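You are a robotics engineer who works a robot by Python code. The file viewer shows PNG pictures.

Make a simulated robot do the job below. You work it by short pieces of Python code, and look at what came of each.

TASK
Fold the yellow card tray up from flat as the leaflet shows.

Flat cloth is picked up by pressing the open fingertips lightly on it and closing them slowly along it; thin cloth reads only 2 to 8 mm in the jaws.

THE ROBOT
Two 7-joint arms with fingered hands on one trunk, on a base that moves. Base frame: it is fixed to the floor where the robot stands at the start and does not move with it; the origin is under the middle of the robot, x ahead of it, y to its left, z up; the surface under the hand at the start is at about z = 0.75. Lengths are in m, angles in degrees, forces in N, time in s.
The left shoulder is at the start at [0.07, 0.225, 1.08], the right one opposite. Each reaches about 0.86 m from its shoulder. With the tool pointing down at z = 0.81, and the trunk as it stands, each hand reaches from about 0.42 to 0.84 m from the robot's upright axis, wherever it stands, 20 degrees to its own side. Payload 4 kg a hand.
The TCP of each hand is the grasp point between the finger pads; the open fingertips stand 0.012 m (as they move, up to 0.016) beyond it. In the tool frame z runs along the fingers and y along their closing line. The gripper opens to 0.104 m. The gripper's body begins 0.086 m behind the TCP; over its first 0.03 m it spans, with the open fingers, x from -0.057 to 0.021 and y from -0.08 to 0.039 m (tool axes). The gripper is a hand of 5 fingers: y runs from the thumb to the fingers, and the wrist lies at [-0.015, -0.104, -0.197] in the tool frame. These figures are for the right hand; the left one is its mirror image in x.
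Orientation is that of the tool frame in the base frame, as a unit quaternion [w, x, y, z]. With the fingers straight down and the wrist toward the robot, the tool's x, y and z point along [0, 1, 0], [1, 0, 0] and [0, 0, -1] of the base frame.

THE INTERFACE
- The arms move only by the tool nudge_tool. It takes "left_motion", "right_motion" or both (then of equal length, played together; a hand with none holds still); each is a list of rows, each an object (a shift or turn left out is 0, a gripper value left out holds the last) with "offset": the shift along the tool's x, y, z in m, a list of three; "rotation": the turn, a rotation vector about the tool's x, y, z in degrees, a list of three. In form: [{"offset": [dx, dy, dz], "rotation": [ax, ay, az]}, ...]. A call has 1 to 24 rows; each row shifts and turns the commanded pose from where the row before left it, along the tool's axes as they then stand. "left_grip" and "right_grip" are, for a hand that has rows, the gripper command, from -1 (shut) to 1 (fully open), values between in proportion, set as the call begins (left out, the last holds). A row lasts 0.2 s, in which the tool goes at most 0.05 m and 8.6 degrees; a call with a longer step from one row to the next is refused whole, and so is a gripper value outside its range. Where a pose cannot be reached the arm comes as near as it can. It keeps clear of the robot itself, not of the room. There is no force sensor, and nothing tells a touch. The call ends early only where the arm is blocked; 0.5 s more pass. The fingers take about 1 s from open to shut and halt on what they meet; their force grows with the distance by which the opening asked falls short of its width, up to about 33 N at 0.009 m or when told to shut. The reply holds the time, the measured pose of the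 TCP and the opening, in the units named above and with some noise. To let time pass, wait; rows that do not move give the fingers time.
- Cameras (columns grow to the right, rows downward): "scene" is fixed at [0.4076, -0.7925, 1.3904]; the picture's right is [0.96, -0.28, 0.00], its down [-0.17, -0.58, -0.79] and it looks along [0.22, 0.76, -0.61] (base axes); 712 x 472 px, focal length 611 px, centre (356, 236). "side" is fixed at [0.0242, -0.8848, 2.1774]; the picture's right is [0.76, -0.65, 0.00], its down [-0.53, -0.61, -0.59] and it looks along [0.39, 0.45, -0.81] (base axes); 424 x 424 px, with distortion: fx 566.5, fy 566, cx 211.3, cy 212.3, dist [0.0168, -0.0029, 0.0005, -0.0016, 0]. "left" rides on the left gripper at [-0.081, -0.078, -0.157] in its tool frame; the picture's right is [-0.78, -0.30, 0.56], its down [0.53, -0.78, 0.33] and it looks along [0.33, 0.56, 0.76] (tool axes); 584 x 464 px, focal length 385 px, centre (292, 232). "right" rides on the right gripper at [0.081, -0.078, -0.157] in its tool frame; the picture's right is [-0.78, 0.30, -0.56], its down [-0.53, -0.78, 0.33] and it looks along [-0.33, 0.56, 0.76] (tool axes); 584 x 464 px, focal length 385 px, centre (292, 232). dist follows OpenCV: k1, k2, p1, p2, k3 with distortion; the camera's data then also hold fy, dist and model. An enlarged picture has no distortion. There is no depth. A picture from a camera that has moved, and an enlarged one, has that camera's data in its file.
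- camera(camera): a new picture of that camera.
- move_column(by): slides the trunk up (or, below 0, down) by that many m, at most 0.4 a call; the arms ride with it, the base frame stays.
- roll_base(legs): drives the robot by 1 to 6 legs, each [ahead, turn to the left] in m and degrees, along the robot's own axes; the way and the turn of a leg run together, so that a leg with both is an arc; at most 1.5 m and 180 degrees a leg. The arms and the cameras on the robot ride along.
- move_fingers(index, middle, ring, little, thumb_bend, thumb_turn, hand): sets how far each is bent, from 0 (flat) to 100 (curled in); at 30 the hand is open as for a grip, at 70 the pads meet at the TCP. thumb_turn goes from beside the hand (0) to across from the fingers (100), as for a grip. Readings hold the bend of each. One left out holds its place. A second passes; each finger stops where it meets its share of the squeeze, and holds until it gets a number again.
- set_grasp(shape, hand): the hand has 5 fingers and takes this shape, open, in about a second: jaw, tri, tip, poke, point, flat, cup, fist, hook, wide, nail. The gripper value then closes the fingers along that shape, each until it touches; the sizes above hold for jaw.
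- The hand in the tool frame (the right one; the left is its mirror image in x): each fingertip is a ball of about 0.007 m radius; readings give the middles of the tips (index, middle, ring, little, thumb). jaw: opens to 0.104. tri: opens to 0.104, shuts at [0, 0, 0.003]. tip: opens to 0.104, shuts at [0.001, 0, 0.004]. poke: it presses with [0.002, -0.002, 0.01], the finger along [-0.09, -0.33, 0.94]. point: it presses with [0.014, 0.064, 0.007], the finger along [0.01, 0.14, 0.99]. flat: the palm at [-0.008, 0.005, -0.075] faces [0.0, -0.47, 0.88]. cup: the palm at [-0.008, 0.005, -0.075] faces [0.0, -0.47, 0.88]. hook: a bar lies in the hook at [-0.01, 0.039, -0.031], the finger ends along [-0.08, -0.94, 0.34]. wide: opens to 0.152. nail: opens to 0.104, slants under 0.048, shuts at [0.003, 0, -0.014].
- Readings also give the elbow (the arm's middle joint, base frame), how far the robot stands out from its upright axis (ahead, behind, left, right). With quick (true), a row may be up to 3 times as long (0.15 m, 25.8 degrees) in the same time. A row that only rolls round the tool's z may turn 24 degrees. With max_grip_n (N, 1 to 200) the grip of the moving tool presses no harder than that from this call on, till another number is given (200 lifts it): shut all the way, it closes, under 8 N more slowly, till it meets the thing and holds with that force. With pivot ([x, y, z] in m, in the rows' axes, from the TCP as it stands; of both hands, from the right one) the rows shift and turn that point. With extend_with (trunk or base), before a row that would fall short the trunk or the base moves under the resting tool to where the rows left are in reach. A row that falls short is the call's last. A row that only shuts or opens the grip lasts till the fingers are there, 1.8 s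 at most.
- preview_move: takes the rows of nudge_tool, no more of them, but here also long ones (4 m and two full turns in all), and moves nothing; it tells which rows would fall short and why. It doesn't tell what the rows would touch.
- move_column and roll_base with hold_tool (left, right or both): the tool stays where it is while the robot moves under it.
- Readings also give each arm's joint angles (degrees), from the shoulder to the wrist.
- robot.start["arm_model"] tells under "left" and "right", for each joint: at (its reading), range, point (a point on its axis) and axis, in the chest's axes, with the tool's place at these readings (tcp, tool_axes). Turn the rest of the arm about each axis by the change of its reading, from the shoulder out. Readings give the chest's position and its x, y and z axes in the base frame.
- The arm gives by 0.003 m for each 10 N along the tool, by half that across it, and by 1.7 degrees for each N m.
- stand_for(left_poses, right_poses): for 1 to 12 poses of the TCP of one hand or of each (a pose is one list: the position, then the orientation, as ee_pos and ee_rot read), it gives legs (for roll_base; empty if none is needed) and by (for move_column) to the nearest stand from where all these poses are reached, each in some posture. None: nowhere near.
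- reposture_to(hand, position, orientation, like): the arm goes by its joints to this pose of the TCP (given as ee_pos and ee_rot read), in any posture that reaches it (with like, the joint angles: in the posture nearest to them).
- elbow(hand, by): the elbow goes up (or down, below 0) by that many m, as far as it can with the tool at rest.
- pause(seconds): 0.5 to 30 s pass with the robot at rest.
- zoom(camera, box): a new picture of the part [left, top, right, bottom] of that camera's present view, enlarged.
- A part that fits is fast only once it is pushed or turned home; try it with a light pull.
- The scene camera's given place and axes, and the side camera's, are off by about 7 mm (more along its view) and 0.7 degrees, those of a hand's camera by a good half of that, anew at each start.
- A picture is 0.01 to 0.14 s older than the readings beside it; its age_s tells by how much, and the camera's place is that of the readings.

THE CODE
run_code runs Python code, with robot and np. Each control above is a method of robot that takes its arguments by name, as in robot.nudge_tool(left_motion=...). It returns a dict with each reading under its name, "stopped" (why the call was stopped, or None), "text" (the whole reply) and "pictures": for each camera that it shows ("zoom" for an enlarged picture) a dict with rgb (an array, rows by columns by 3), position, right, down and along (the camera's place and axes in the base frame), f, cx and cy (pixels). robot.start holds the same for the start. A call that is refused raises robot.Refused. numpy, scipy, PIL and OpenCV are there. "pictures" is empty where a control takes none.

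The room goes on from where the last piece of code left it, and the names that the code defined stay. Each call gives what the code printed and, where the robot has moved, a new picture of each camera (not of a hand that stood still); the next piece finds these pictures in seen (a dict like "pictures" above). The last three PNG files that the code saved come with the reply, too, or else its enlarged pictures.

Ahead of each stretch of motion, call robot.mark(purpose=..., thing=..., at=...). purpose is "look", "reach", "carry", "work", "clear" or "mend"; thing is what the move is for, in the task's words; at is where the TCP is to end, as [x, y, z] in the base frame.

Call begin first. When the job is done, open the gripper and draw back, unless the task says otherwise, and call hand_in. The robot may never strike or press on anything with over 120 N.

Request:
begin()

```text
The code runs in /workdir/runs/start0.
time_s: 0.0
left_ee_pos: [0.6194, 0.0283, 1.0592]
left_ee_rot: [-0.001, 0.707, 0.707, 0.0]
left_opening: 0.1035
left_shape: jaw
left_bend: [30.0, 30.0, 30.0, 30.0, 30.0, 97.0]
left_fingertips: [[-0.0069, 0.0579, 0.0027], [0.0109, 0.0588, 0.0038], [0.0281, 0.0598, 0.0007], [0.0426, 0.0568, -0.019], [-0.0001, -0.0583, 0.0017]]
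left_joint angles: [77.1, -1.0, -32.7, 81.1, 21.8, -115.1, 36.4]
left_elbow: [0.3917, 0.2104, 1.023]
right_ee_pos: [0.3662, -0.3611, 1.0434]
right_ee_rot: [0.0, 0.706, 0.708, -0.001]
right_opening: 0.1036
right_shape: jaw
right_bend: [30.0, 30.0, 30.0, 30.0, 30.0, 97.0]
right_fingertips: [[0.0058, 0.0584, 0.0034], [-0.0102, 0.0587, 0.0037], [-0.0282, 0.0593, 0.0], [-0.0423, 0.0573, -0.0188], [0.0004, -0.0593, 0.0019]]
right_joint angles: [35.3, 126.2, -16.3, 133.0, 108.7, -53.9, 32.1]
right_elbow: [-0.0234, -0.4972, 1.2458]
trunk travel left (down, up): [-0.575, 0.365]
robot x, y, heading: [-0.0021, 0.0011, 0.1]
stands out: [0.696, 0.27, 0.308, 0.575]
chest position: [0.0004, -0.0003, 1.0794]
chest axes: [[1.0, 0.0, -0.0002], [0.0, 1.0, 0.0002], [0.0002, -0.0002, 1.0]]
at 0 s; pictures: scene, right, left, side
```

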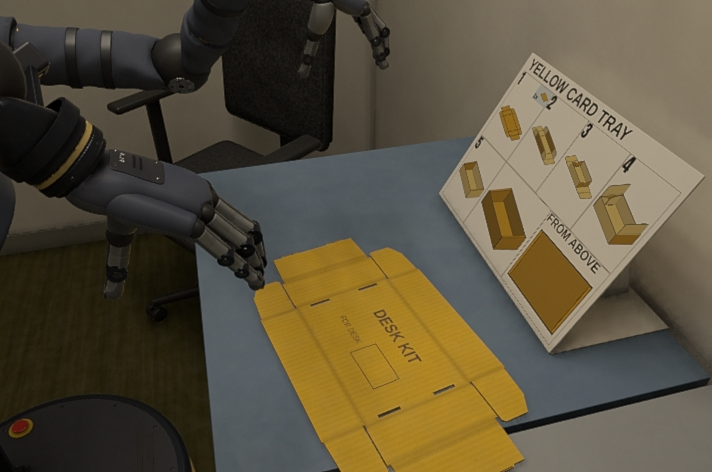

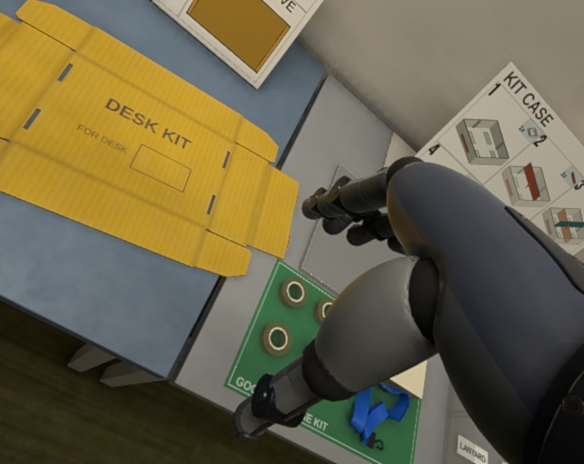

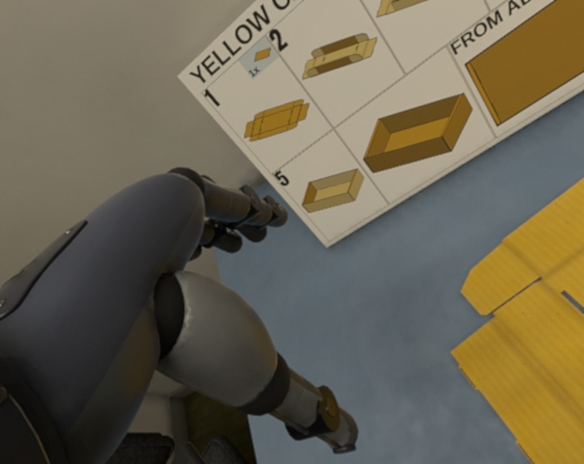

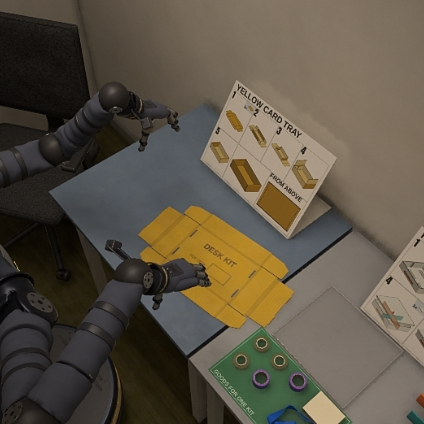

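```python
from PIL import Image
import json
print(robot.start.keys())
for k,v in robot.start['pictures'].items():
    print(k, {a:(b if a!='rgb' else b.shape) for a,b in v.items()})
print(robot.start['arm_model'])
z=robot.zoom(camera='scene',box=[430,40,712,360])
Image.fromarray(z['pictures']['zoom']['rgb']).save('leaf.png')
z=robot.zoom(camera='scene',box=[230,215,550,472])
Image.fromarray(z['pictures']['zoom']['rgb']).save('blank.png')
z=robot.zoom(camera='side',box=[125,190,305,340])
Image.fromarray(z['pictures']['zoom']['rgb']).save('blank2.png')
print(z['pictures']['zoom']['rgb'].shape)
```

```text
dict_keys(['stopped', 'text', 'time_s', 'left_ee_pos', 'left_ee_rot', 'left_opening', 'left_shape', 'left_bend', 'left_fingertips', 'left_joint angles', 'left_elbow', 'right_ee_pos', 'right_ee_rot', 'right_opening', 'right_shape', 'right_bend', 'right_fingertips', 'right_joint angles', 'right_elbow', 'trunk travel left (down, up)', 'robot x, y, heading', 'stands out', 'chest position', 'chest axes', 'pictures', 'arm_model'])
scene {'position': array([ 0.4076, -0.7925,  1.3904]), 'right': array([ 0.9589, -0.2837,  0.    ]), 'down': array([-0.1729, -0.5843, -0.7929]), 'along': array([ 0.2249,  0.7603, -0.6094]), 'f': 611.0, 'cx': 356.0, 'cy': 236.0, 'age_s': 0.039, 'rgb': (472, 712, 3)}
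right {'position': array([ 0.2894, -0.2777,  1.2003]), 'right': array([ 0.2957, -0.7769,  0.5559]), 'down': array([-0.777 , -0.5341, -0.3332]), 'along': array([ 0.5558, -0.3334, -0.7615]), 'f': 384.8, 'cx': 292.0, 'cy': 232.0, 'age_s': 0.021, 'rgb': (464, 584, 3)}
left {'position': array([ 0.5418, -0.0528,  1.2166]), 'right': array([-0.2956, -0.7764, -0.5565]), 'down': array([-0.7774,  0.5341, -0.3323]), 'along': array([ 0.5553,  0.3344, -0.7615]), 'f': 384.8, 'cx': 292.0, 'cy': 232.0, 'age_s': 0.037, 'rgb': (464, 584, 3)}
side {'position': array([ 0.0242, -0.8848,  2.1774]), 'right': array([ 0.7581, -0.6521,  0.    ]), 'down': array([-0.5258, -0.6112, -0.5916]), 'along': array([ 0.3858,  0.4485, -0.8063]), 'f': 566.5, 'cx': 211.3, 'cy': 212.3, 'fy': 566.0, 'dist': array([ 0.0168, -0.0029,  0.0005, -0.0016,  0.    ]), 'model': 'radial', 'age_s': 0.047, 'rgb': (424, 424, 3)}
{'left': {'at': [77.07, -1.01, -32.72, 81.11, 21.82, -115.12, 36.36], 'range': [[-66.0, 170.0], [-23.0, 147.0], [-147.0, 147.0], [2.0, 144.0], [-164.0, 164.0], [-115.0, 115.0], [-172.0, 172.0]], 'point': [[0.0698, 0.1552, 0.0001], [0.0698, 0.2252, 0.0], [0.1663, 0.2234, -0.0221], [0.395, 0.2085, -0.0573], [0.4462, 0.1566, 0.0129], [0.5152, 0.0435, 0.1769], [0.5483, 0.0435, 0.1329]], 'axis': [[0.0, -1.0, 0.0002], [0.2236, 0.0002, 0.9747], [-0.9745, 0.0177, 0.2236], [-0.1354, -0.8413, -0.5234], [-0.3273, 0.5366, -0.7778], [-0.4732, -0.8056, -0.3566], [-0.6016, -0.0002, 0.7988]], 'slides': [False, False, False, False, False, False, False], 'tcp': [0.6196, 0.0285, -0.0204], 'tool_axes': [[-0.0005, 1.0, -0.0001], [1.0, 0.0005, -0.0003], [-0.0003, -0.0001, -1.0]]}, 'right': {'at': [35.34, 126.21, -16.33, 133.04, 108.66, -53.94, 32.06], 'range': [[-66.0, 170.0], [-23.0, 147.0], [-147.0, 147.0], [2.0, 144.0],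 [-164.0, 164.0], [-115.0, 115.0], [-172.0, 172.0]], 'point': [[0.0698, -0.1548, 0.0001], [0.0698, -0.2248, 0.0001], [0.036, -0.3047, 0.0478], [-0.0247, -0.4944, 0.1666], [0.0722, -0.4659, 0.1729], [0.2622, -0.3754, 0.1606], [0.2953, -0.3753, 0.1166]], 'axis': [[0.0, -1.0, 0.0002], [-0.8156, -0.0001, -0.5786], [-0.3418, -0.8068, 0.482], [-0.2187, 0.5671, 0.7941], [0.9013, 0.4293, -0.0583], [0.4243, -0.8475, 0.319], [0.6013, 0.0002, -0.799]], 'slides': [False, False, False, False, False, False, False], 'tcp': [0.3665, -0.3603, -0.0367], 'tool_axes': [[-0.0001, 1.0, 0.0002], [1.0, 0.0001, -0.0007], [-0.0007, 0.0002, -1.0]]}}
(424, 424, 3)
at 0 s; pictures: leaf.png, blank.png, blank2.png
```

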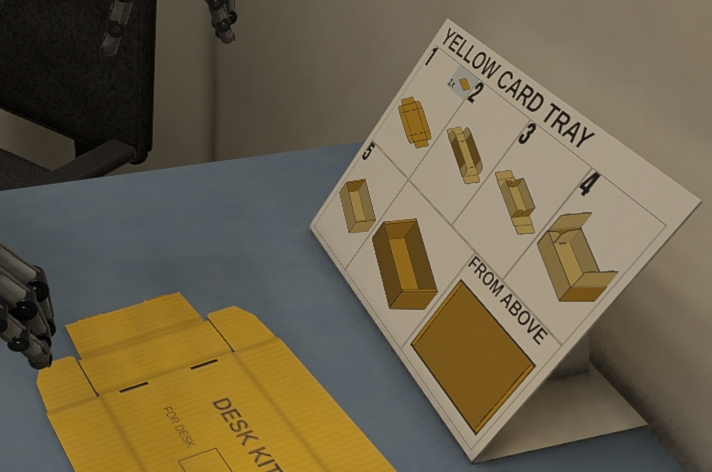

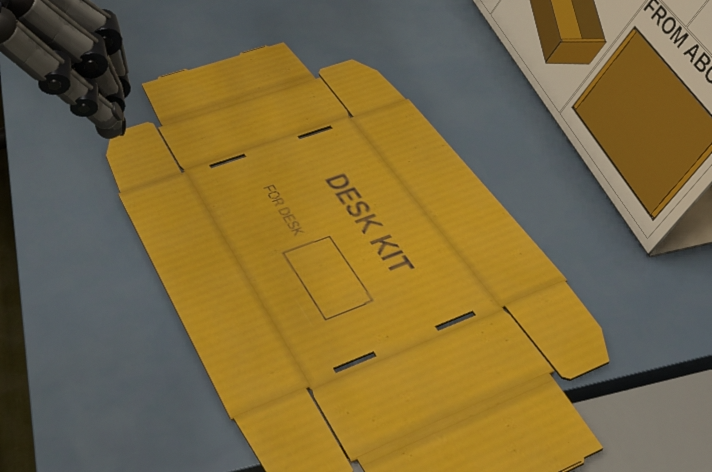

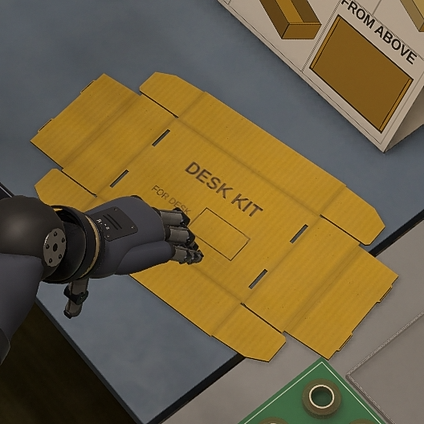

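```python
z=robot.zoom(camera='left',box=[170,0,400,220])
Image.fromarray(z['pictures']['zoom']['rgb']).save('a.png')
z=robot.zoom(camera='scene',box=[520,110,660,260])
Image.fromarray(z['pictures']['zoom']['rgb']).save('b.png')
z=robot.zoom(camera='left',box=[340,0,584,200])
Image.fromarray(z['pictures']['zoom']['rgb']).save('c.png')
```

```text
at 0 s; pictures: a.png, b.png, c.png
```

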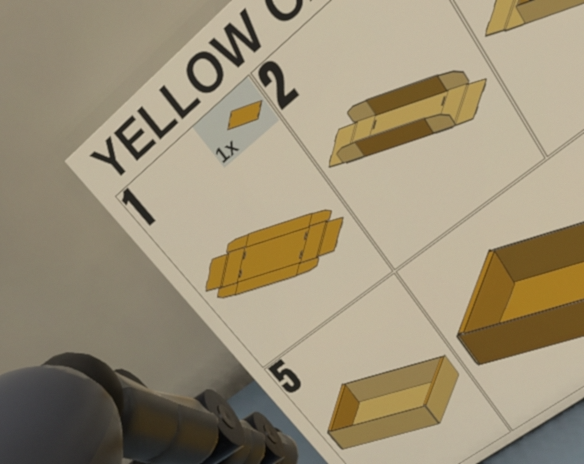

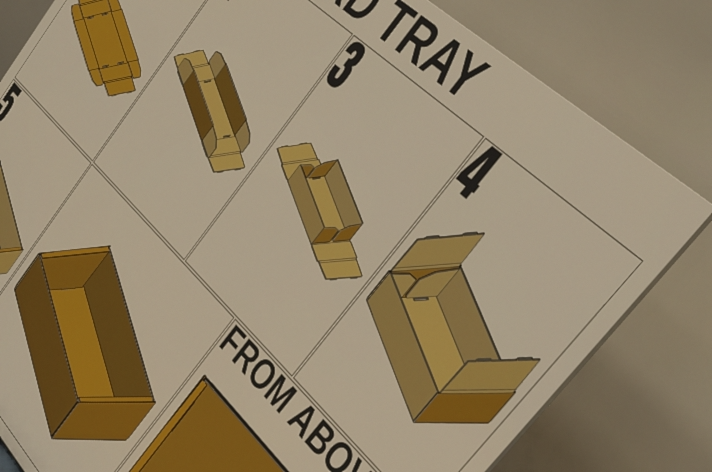

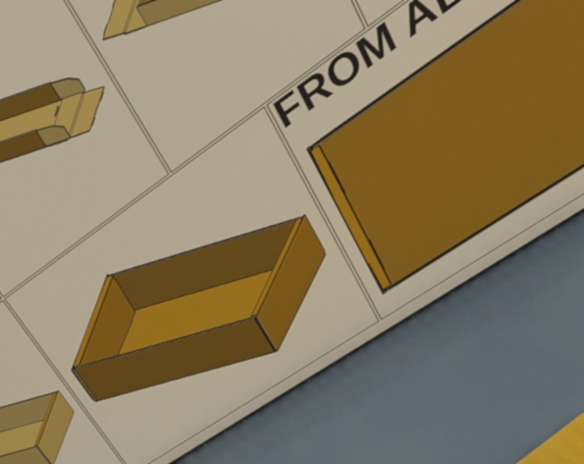

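```python
import cv2
from scipy.spatial.transform import Rotation as Rot
np.set_printoptions(precision=4,suppress=True,linewidth=150)
def proj(c,P):
    P=np.asarray(P,float); d=P-c['position']
    x=d@c['right']; y=d@c['down']; z=d@c['along']
    x=x/z;y=y/z
    if 'dist' in c and c['dist'] is not None:
        k1,k2,p1,p2,k3=c['dist']; r2=x*x+y*y; q=1+k1*r2+k2*r2*r2+k3*r2**3
        x,y=x*q+2*p1*x*y+p2*(r2+2*x*x), y*q+p1*(r2+2*y*y)+2*p2*x*y
    return np.stack([c['f']*x+c['cx'],c.get('fy',c['f'])*y+c['cy']],-1)
def ray(c,u,v):
    d=c['along']+c['right']*(u-c['cx'])/c['f']+c['down']*(v-c['cy'])/c.get('fy',c['f'])
    return d/np.linalg.norm(d)
def onz(c,u,v,z):
    d=ray(c,u,v); return c['position']+d*(z-c['position'][2])/d[2]
def tri(obs):
    A=np.zeros((3,3));b=np.zeros(3)
    for c,u,v in obs:
        d=ray(c,u,v);M=np.eye(3)-np.outer(d,d);A+=M;b+=M@c['position']
    P=np.linalg.solve(A,b)
    return P,[np.round(proj(c,P)-[u,v],1) for c,u,v in obs]
def ortho(c,z,xr=(0.38,0.82),yr=(-0.48,0.08),res=0.0005,grid=True):
    # picture: up=+x, left=+y
    xs=np.arange(xr[1],xr[0],-res); ys=np.arange(yr[1],yr[0],-res)
    X,Y=np.meshgrid(xs,ys,indexing='ij')
    uv=proj(c,np.stack([X,Y,np.full_like(X,z)],-1)).astype(np.float32)
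    im=cv2.remap(c['rgb'],uv[...,0],uv[...,1],cv2.INTER_CUBIC)
    im=np.ascontiguousarray(im)
    if grid:
        for x in np.arange(np.ceil(xr[0]/0.05)*0.05,xr[1],0.05):
            r=int(round((xr[1]-x)/res)); cv2.line(im,(0,r),(12,r),(255,255,255),1); cv2.putText(im,'%.2f'%x,(14,r+4),0,0.4,(255,255,255),1)
            for y in np.arange(np.ceil(yr[0]/0.05)*0.05,yr[1],0.05):
                cc=int(round((yr[1]-y)/res)); cv2.drawMarker(im,(cc,r),(255,255,255),cv2.MARKER_CROSS,7,1)
        for y in np.arange(np.ceil(yr[0]/0.05)*0.05,yr[1],0.05):
            cc=int(round((yr[1]-y)/res)); cv2.putText(im,'%.2f'%y,(cc-15,12),0,0.4,(255,255,255),1)
    return im
def save(im,n): Image.fromarray(im).save(n)
def zm(cam,box): return robot.zoom(camera=cam,box=box)['pictures']['zoom']
zs=zm('scene',[230,215,550,472]); zd=zm('side',[125,190,305,340]); zr=zm('right',[0,0,320,290])
save(ortho(zs,0.752),'a.png'); save(ortho(zd,0.752),'b.png'); save(ortho(zr,0.752),'c.png')
print({k:v for k,v in zr.items() if k!='rgb'})
```

```text
{'position': array([ 0.2894, -0.2777,  1.2003]), 'right': array([ 0.2957, -0.7769,  0.5559]), 'down': array([-0.777 , -0.5341, -0.3332]), 'along': array([ 0.5558, -0.3334, -0.7615]), 'f': 615.7, 'cx': 467.2, 'cy': 371.2, 'age_s': 0.021}
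at 0 s; pictures: a.png, b.png, c.png
```

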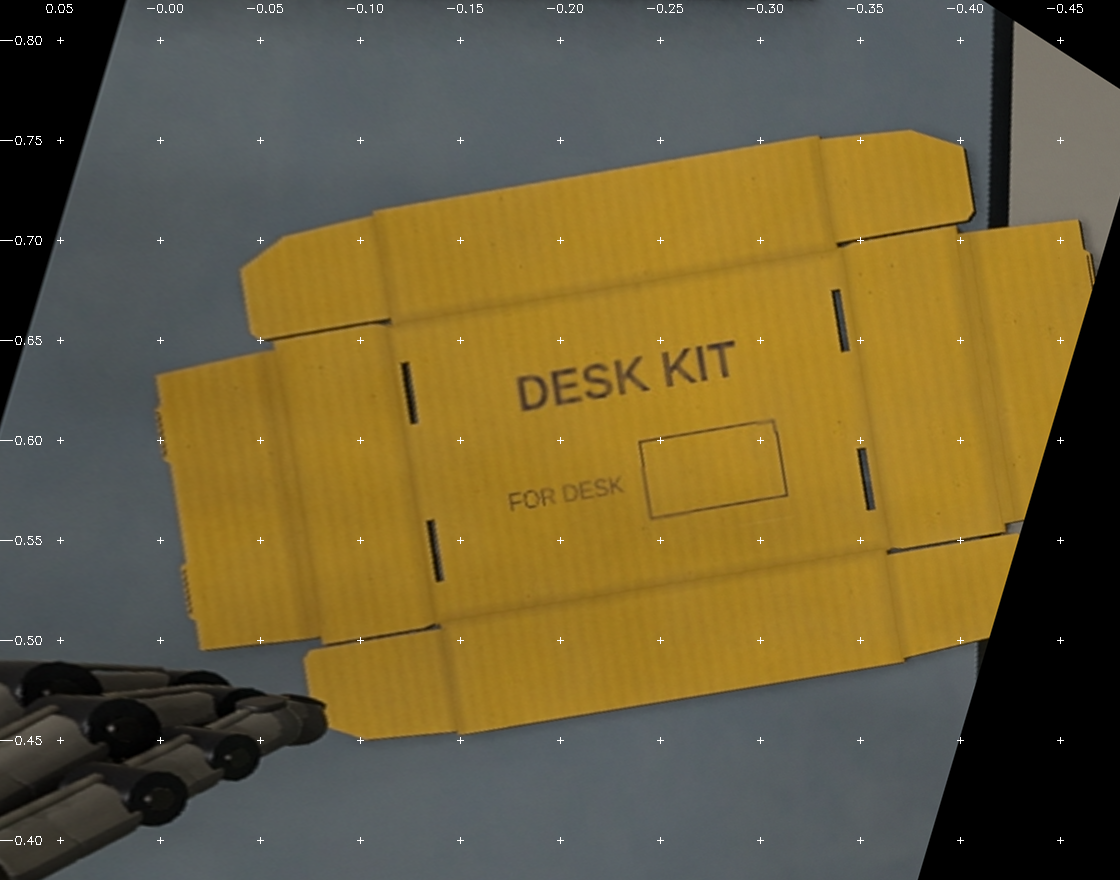

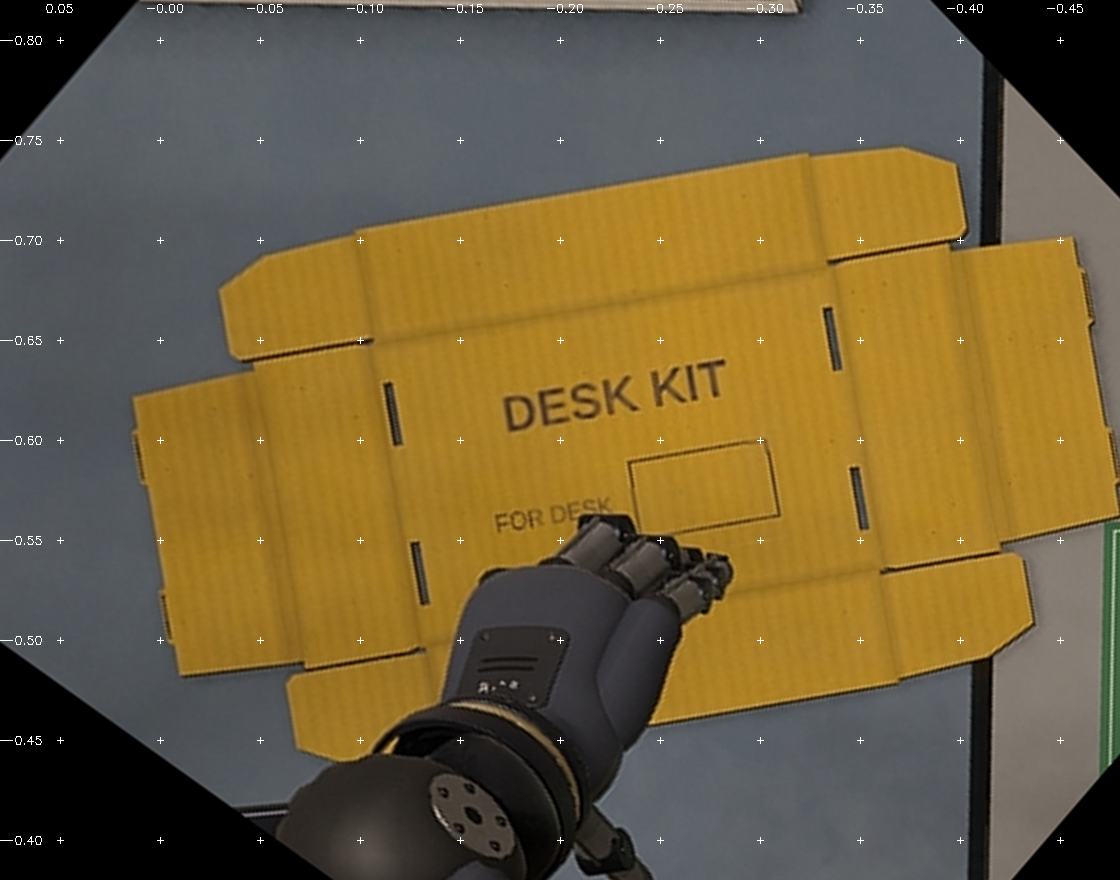

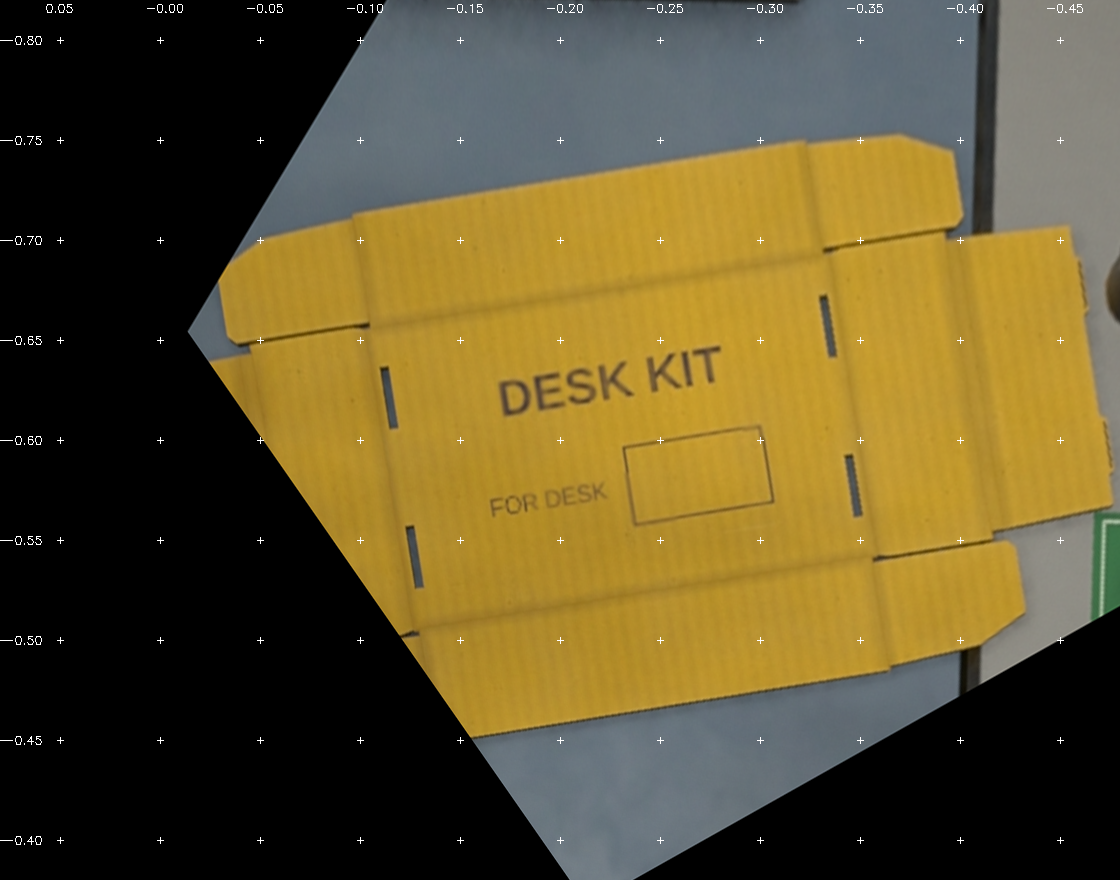

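```python
a=zm('scene',[420,370,540,472]); save(a['rgb'],'a.png')
b=zm('scene',[250,225,420,335]); save(b['rgb'],'b.png')
c=zm('left',[430,220,584,464]); save(c['rgb'],'c.png')
```

```text
at 0 s; pictures: a.png, b.png, c.png
```

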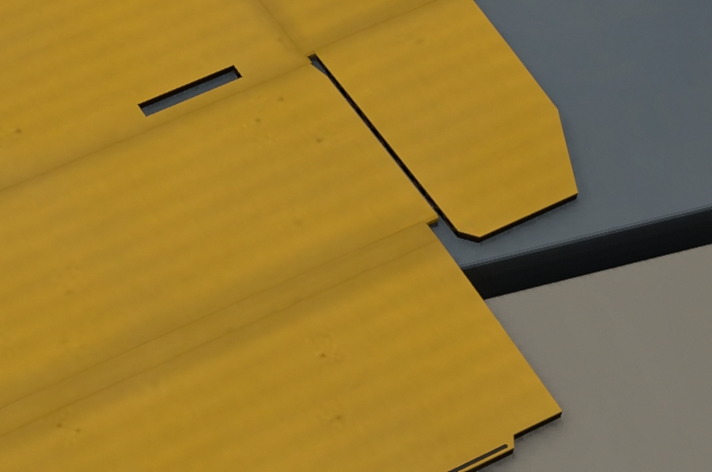

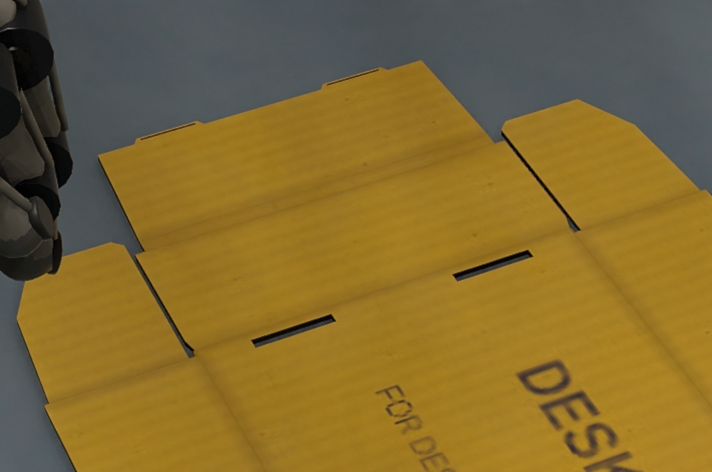

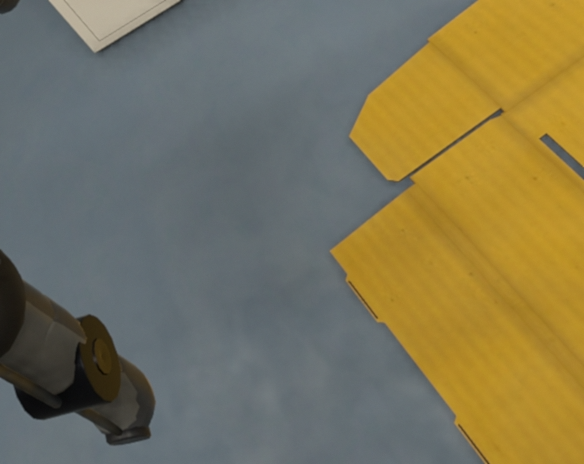

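```python
a=zm('right',[190,170,320,290]); save(a['rgb'],'a.png')
b=zm('right',[0,150,200,300]); save(b['rgb'],'b.png')
c=zm('scene',[280,370,420,472]); save(c['rgb'],'c.png')
```

```text
at 0 s; pictures: a.png, b.png, c.png
```

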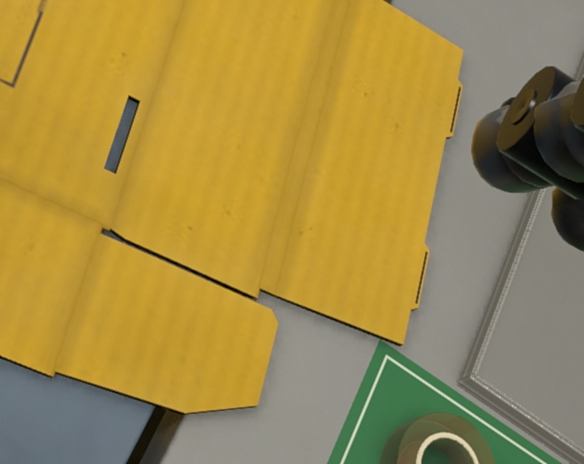

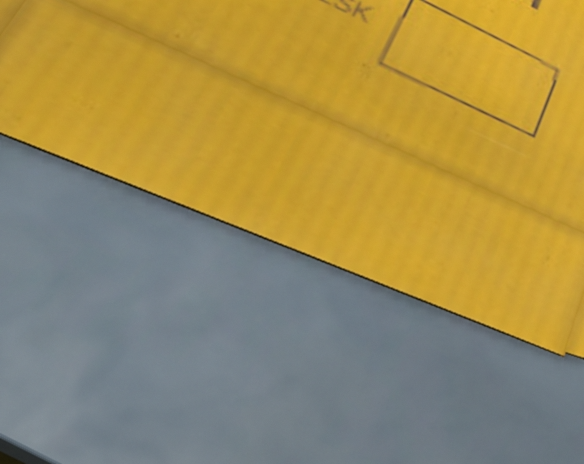

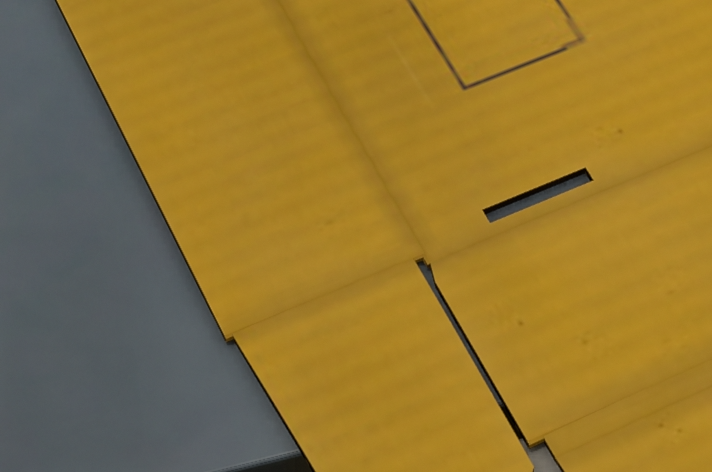

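```python
base={k:v for k,v in robot.start['pictures'].items()}
def patch(cam,P,half=0.012,res=0.0001,z=0.752,basec=None):
    c=(basec or base)[cam]; uv=proj(c,[P[0],P[1],z]); H,W=c['rgb'].shape[:2]
    if not(4<uv[0]<W-4 and 4<uv[1]<H-4): return None,None
    w=W/6;h=H/6
    l=min(max(uv[0]-w/2,0),W-w); t=min(max(uv[1]-h/2,0),H-h)
    zc=zm(cam,[int(l),int(t),int(l+w),int(t+h)])
    im=ortho(zc,z,(P[0]-half,P[0]+half),(P[1]-half,P[1]+half),res,False)[:int(2*half/res),:int(2*half/res)]
    return im,zc
# approximate features in right-camera ortho pixel coords
def o2w(u,v): return np.array([0.82-v*0.0005,0.08-u*0.0005])
F={'slotLF':(389,397),'slotLN':(414,557),'slotRF':(828,326),'slotRN':(853,486),
'wallFL':(353,213),'wallFR':(805,141),'wallNR':(891,670),'wallNL':(441,742),
'earFL':(217,277),'earFR':(953,152),'earNR':(1026,610),'earNL':(290,735),
'inLF':(133,375),'inLN':(178,657),'inRF':(1070,226),'inRN':(1114,508),
'brLF':(250,348),'brLN':(298,647),'brRF':(946,236),'brRN':(993,536),'rect1':(623,447),'rect2':(773,502)}
off={'right':np.zeros(2),'left':np.zeros(2),'scene':np.array([0.002,-0.006]),'side':np.array([-0.007,-0.002])}
PT={}
names=list(F)
rows=[]
for n in names:
    r=[]
    for cam in ['right','scene','side','left']:
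        P=o2w(*F[n])+off[cam]
        im,zc=patch(cam,P,half=0.02,res=0.0002)
        PT[n,cam]=(im,zc,P)
        im=np.zeros((200,200,3),np.uint8) if im is None else im.copy()
        cv2.putText(im,n+' '+cam,(3,12),0,0.4,(255,255,255),1)
        r.append(im)
    rows.append(np.vstack(r))
save(np.hstack(rows[:8]),'a.png');save(np.hstack(rows[8:16]),'b.png');save(np.hstack(rows[16:]),'c.png')
```

```text
at 0 s; pictures: a.png, b.png, c.png
```

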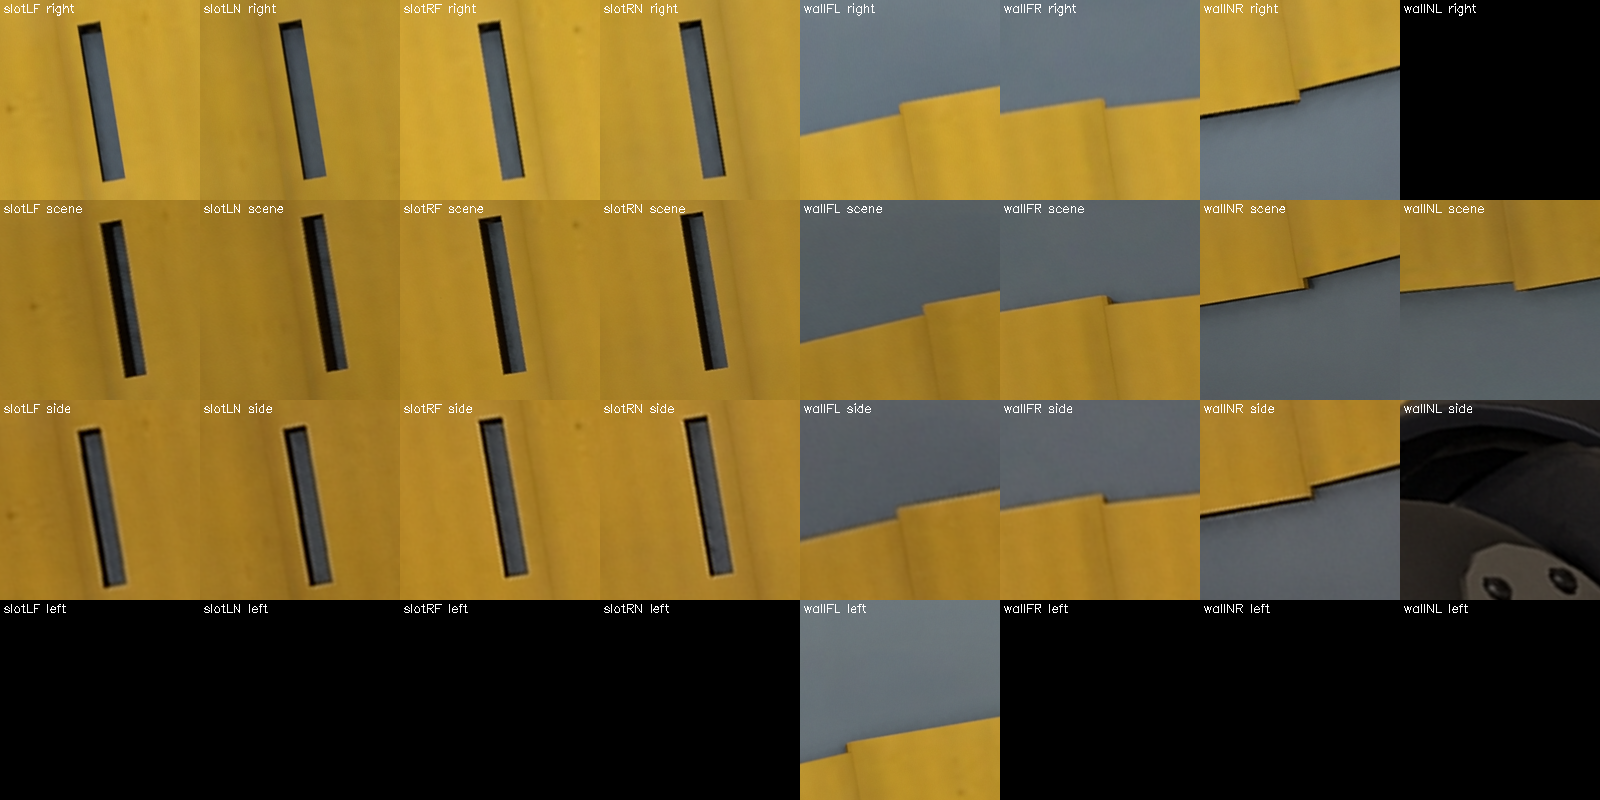

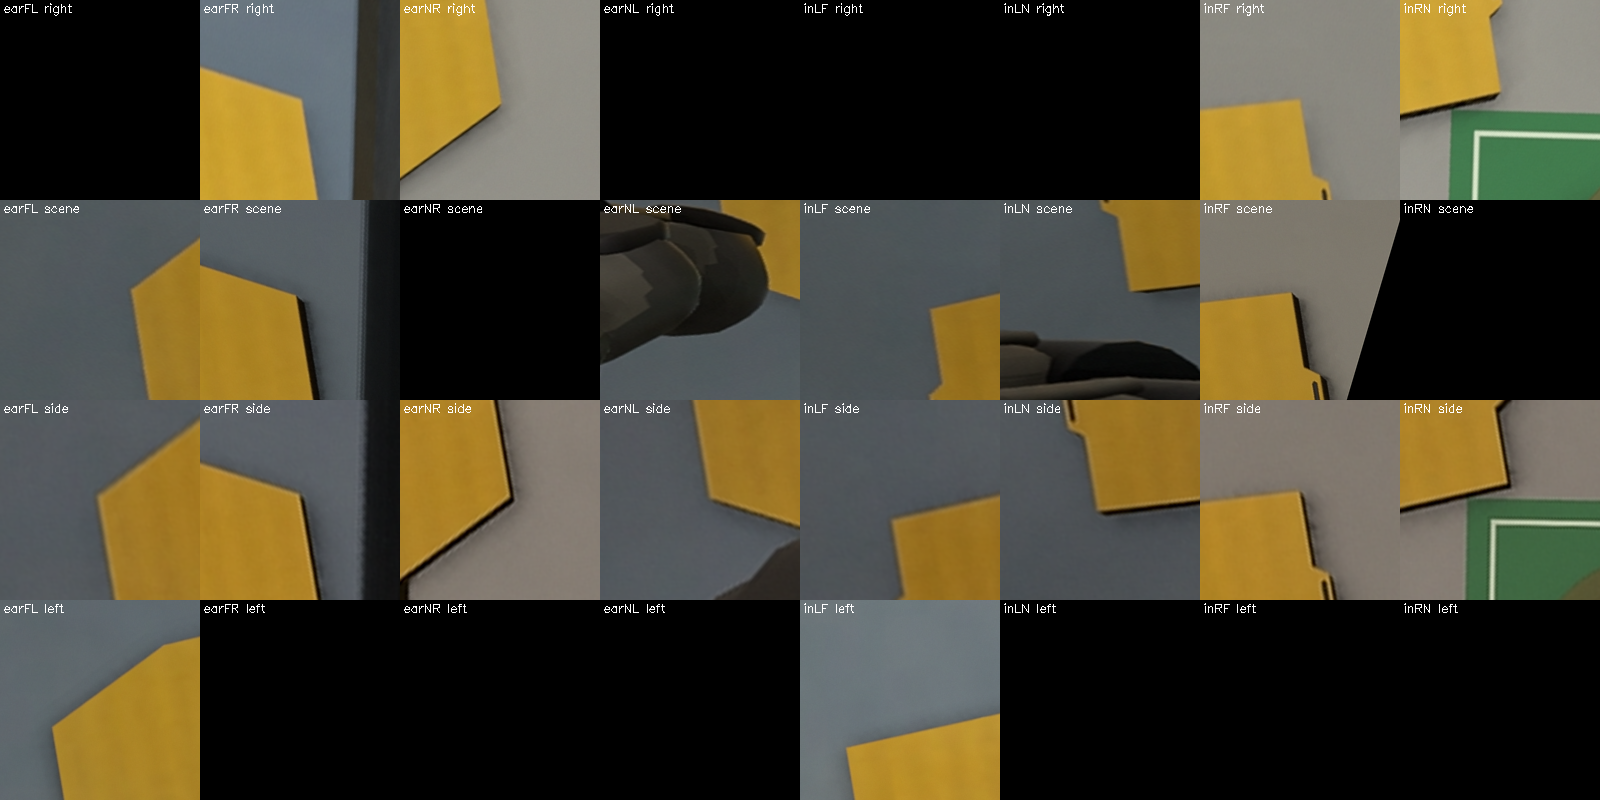

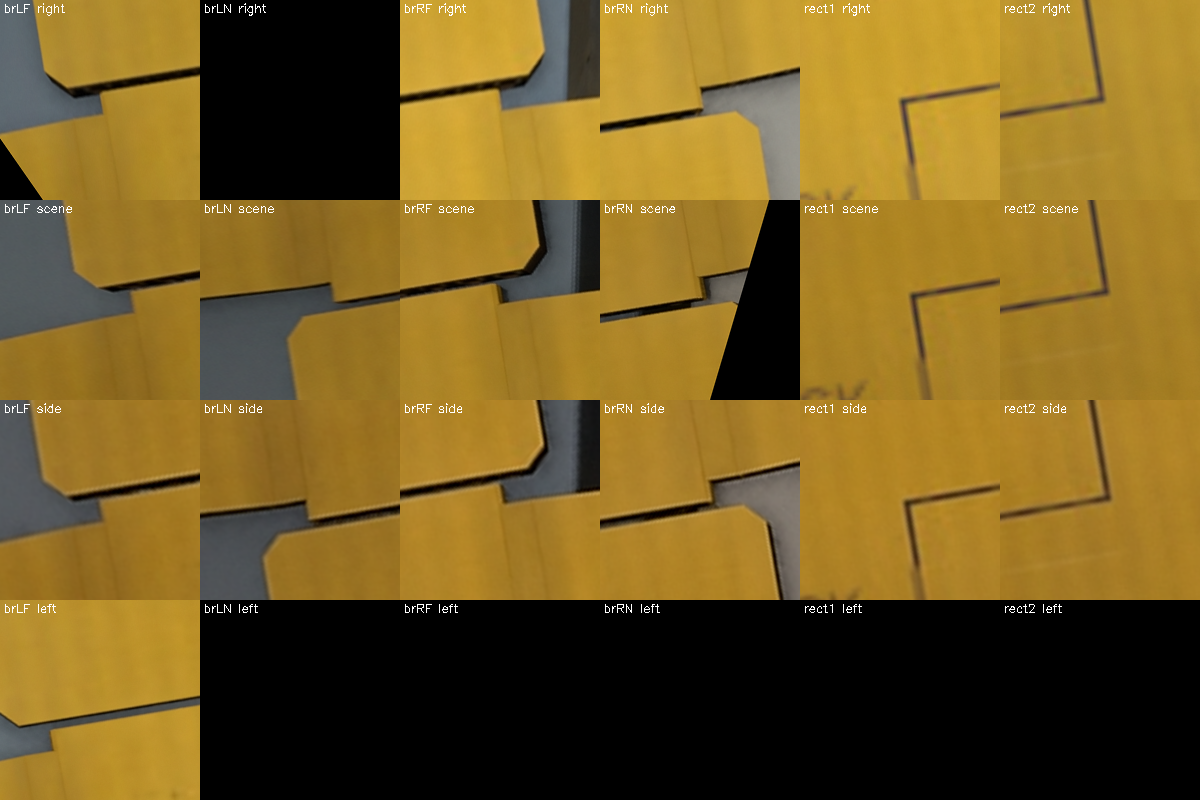

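```python
from scipy.optimize import least_squares
O={('slotLF','a'):dict(right=(78,25),scene=(100,23),side=(78,31)),('slotLF','b'):dict(right=(125,178),scene=(146,174),side=(126,184)),
('slotLN','a'):dict(right=(79,23),scene=(101,17),side=(84,29)),('slotLN','b'):dict(right=(126,176),scene=(148,169),side=(132,182)),
('slotRF','a'):dict(right=(78,23),scene=(79,19),side=(79,21)),('slotRF','b'):dict(right=(125,177),scene=(126,171),side=(128,174)),
('slotRN','a'):dict(right=(79,22),scene=(80,15),side=(84,19)),('slotRN','b'):dict(right=(126,176),scene=(128,168),side=(133,173)),
('rect1',''):dict(right=(102,101),scene=(112,95),side=(107,102)),('rect2',''):dict(right=(102,99),scene=(107,92),side=(109,97)),
('wallFL',''):dict(right=(100,103),scene=(123,105),side=(97,108),left=(47,143)),('wallFR',''):dict(right=(103,99),scene=(107,95),side=(104,94)),
('wallNR',''):dict(right=(99,99),scene=(105,87),side=(110,96)),
('earFL',''):dict(scene=(131,90),side=(97,96),left=(52,127)),('earFR',''):dict(right=(101,100),scene=(96,96),side=(100,95)),('earNR',''):dict(right=(100,103),side=(110,97)),
('inLF',''):dict(scene=(130,109),side=(91,120),left=(46,147)),('inLN',''):dict(scene=(130,91),side=(98,111)),
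('inRF',''):dict(right=(99,100),scene=(91,93),side=(100,91)),('inRN',''):dict(right=(100,92),side=(107,84)),
('brLF',''):dict(right=(100,93),scene=(131,92),side=(100,101),left=(51,131)),('brLN',''):dict(scene=(134,101),side=(109,120)),
('brRF',''):dict(right=(99,90),scene=(96,85),side=(100,84)),('brRN',''):dict(right=(102,108),scene=(100,97),side=(110,102))}
cams=['right','left','scene','side']
obs=[];P0=[];keys=list(O)
for i,k in enumerate(keys):
    for cam,(u,v) in O[k].items():
        P=PT[k[0],cam][2]; W=np.array([P[0]+0.02-v*0.0002,P[1]+0.02-u*0.0002,0.752])
        d=W-base[cam]['position']; obs.append((i,cam,d/np.linalg.norm(d)))
    P0.append(W)
P0=np.array(P0)
def res(x):
    cp=x[:24].reshape(4,6); Pw=x[24:].reshape(-1,3); r=[]
    for i,cam,d in obs:
        j=cams.index(cam); dd=Rot.from_rotvec(cp[j,3:]).apply(d); e=Pw[i]-base[cam]['position']-cp[j,:3]
        r+=list((e-dd*(e@dd))/0.0002)
    for j in range(4):
        s=0.55 if j<2 else 1
        r+=list(cp[j,:3]/(0.005*s))+list(cp[j,3:]/np.radians(0.45*s))
    r+=list((Pw[:10,2]-Pw[:10,2].mean())/0.00005)
    return np.array(r)
s=least_squares(res,np.r_[np.zeros(24),P0.ravel()],x_scale=0.001)
cp=s.x[:24].reshape(4,6);Pw=s.x[24:].reshape(-1,3)
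print(s.cost);print(np.c_[cp[:,:3]*1000,np.degrees(cp[:,3:])])
cov=np.linalg.inv(s.jac.T@s.jac); sd=np.sqrt(np.diag(cov))[24:].reshape(-1,3)
ctr=Pw[:8].mean(0); 
ev=(Pw[0:4].mean(0)-Pw[4:8].mean(0)); ev[2]=0; ev/=np.linalg.norm(ev); eu=np.array([ev[1],-ev[0],0])
print(ctr,eu,ev,np.degrees(np.arctan2(eu[1],eu[0])),sd[0])
for k,p in zip(keys,Pw): print(k,p,np.round(1000*np.array([(p-ctr)@eu,(p-ctr)@ev,p[2]-ctr[2]]),1))
```

```text
11.805922190400453
[[-2.3773  1.8866 -1.2664  0.1331  0.1181  0.2915]
 [ 2.9412 -1.9448  1.6448 -0.1404 -0.2048 -0.024 ]
 [-2.7311 -3.9387 -0.9099  0.6677  0.223   0.2177]
 [ 0.8669  4.1311 -0.3413  0.1148 -0.009  -0.2184]]
[ 0.598  -0.226   0.7469] [0.9866 0.1634 0.    ] [-0.1634  0.9866  0.    ] 9.406850565923863 [0.0024 0.0024 0.003 ]
('slotLF', 'a') [ 0.6351 -0.104   0.7469] [ 56.6 114.2  -0. ]
('slotLF', 'b') [ 0.6043 -0.1136  0.7469] [ 24.7 109.8  -0. ]
('slotLN', 'a') [ 0.555  -0.1173  0.7469] [-24.6 114.2   0. ]
('slotLN', 'b') [ 0.5242 -0.1269  0.7469] [-56.6 109.8   0. ]
('slotRF', 'a') [ 0.6718 -0.325   0.7469] [  56.6 -109.8    0. ]
('slotRF', 'b') [ 0.641  -0.3347  0.7469] [  24.6 -114.3   -0. ]
('slotRN', 'a') [ 0.5917 -0.3382  0.7469] [ -24.6 -109.7    0. ]
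('slotRN', 'b') [ 0.5607 -0.3479  0.7469] [ -56.7 -114.2   -0. ]
('rect1', '') [ 0.5951 -0.2271  0.7469] [-3.  -0.7  0. ]
('rect2', '') [ 0.568  -0.3028  0.7469] [-42.1 -70.9   0. ]
('wallFL', '') [ 0.7123 -0.0897  0.7463] [135.1 115.7  -0.6]
('wallFR', '') [ 0.7505 -0.3182  0.7458] [ 135.4 -116.    -1.1]
('wallNR', '') [ 0.484  -0.3621  0.7462] [-134.7 -115.7   -0.8]
('earFL', '') [ 0.6828 -0.0215  0.7467] [117.1 187.9  -0.2]
('earFR', '') [ 0.744  -0.3922  0.7468] [ 116.9 -187.9   -0.1]
('earNR', '') [ 0.5134 -0.43    0.7468] [-116.7 -187.5   -0.2]
('inLF', '') [0.629  0.0224 0.7465] [ 71.2 239.9  -0.4]
('inLN', '') [ 0.4888 -0.0014  0.747 ] [-71.  239.4   0.1]
('inRF', '') [ 0.7073 -0.4508  0.7467] [  71.1 -239.7   -0.2]
('inRN', '') [ 0.567  -0.4739  0.7469] [ -71.1 -239.5    0. ]
('brLF', '') [ 0.6462 -0.0381  0.7463] [ 78.3 177.5  -0.6]
('brLN', '') [ 0.4921 -0.0635  0.7463] [-77.9 177.6  -0.6]
('brRF', '') [ 0.704  -0.3885  0.7466] [  78.1 -177.7   -0.3]
('brRN', '') [ 0.5497 -0.4136  0.7467] [ -78.3 -177.2   -0.2]
at 0 s; pictures: none, as the robot has not moved
```

```python
a=zm('scene',[170,190,290,310]); b=zm('scene',[80,230,160,310]); c=zm('scene',[280,0,410,90])
save(np.vstack([a['rgb'],c['rgb']]),'a.png')
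d=zm('left',[270,370,380,464]); e=zm('left',[195,170,305,264]); f=zm('right',[220,360,330,454]); g=zm('right',[290,160,400,254])
save(np.vstack([np.hstack([d['rgb'],e['rgb']]),np.hstack([f['rgb'],g['rgb']])]),'b.png')
def corr(c,cam):
    j=cams.index(cam); R=Rot.from_rotvec(cp[j,3:]); c=dict(c)
    c['position']=c['position']+cp[j,:3]
    for k in ('right','down','along'): c[k]=R.apply(c[k])
    return c
save(ortho(corr(zm('side',[0,0,424,424]),'side'),0.746,(0.0,1.1),(-0.8,0.6),0.0015),'c.png')
```

```text
at 0 s; pictures: a.png, b.png, c.png
```

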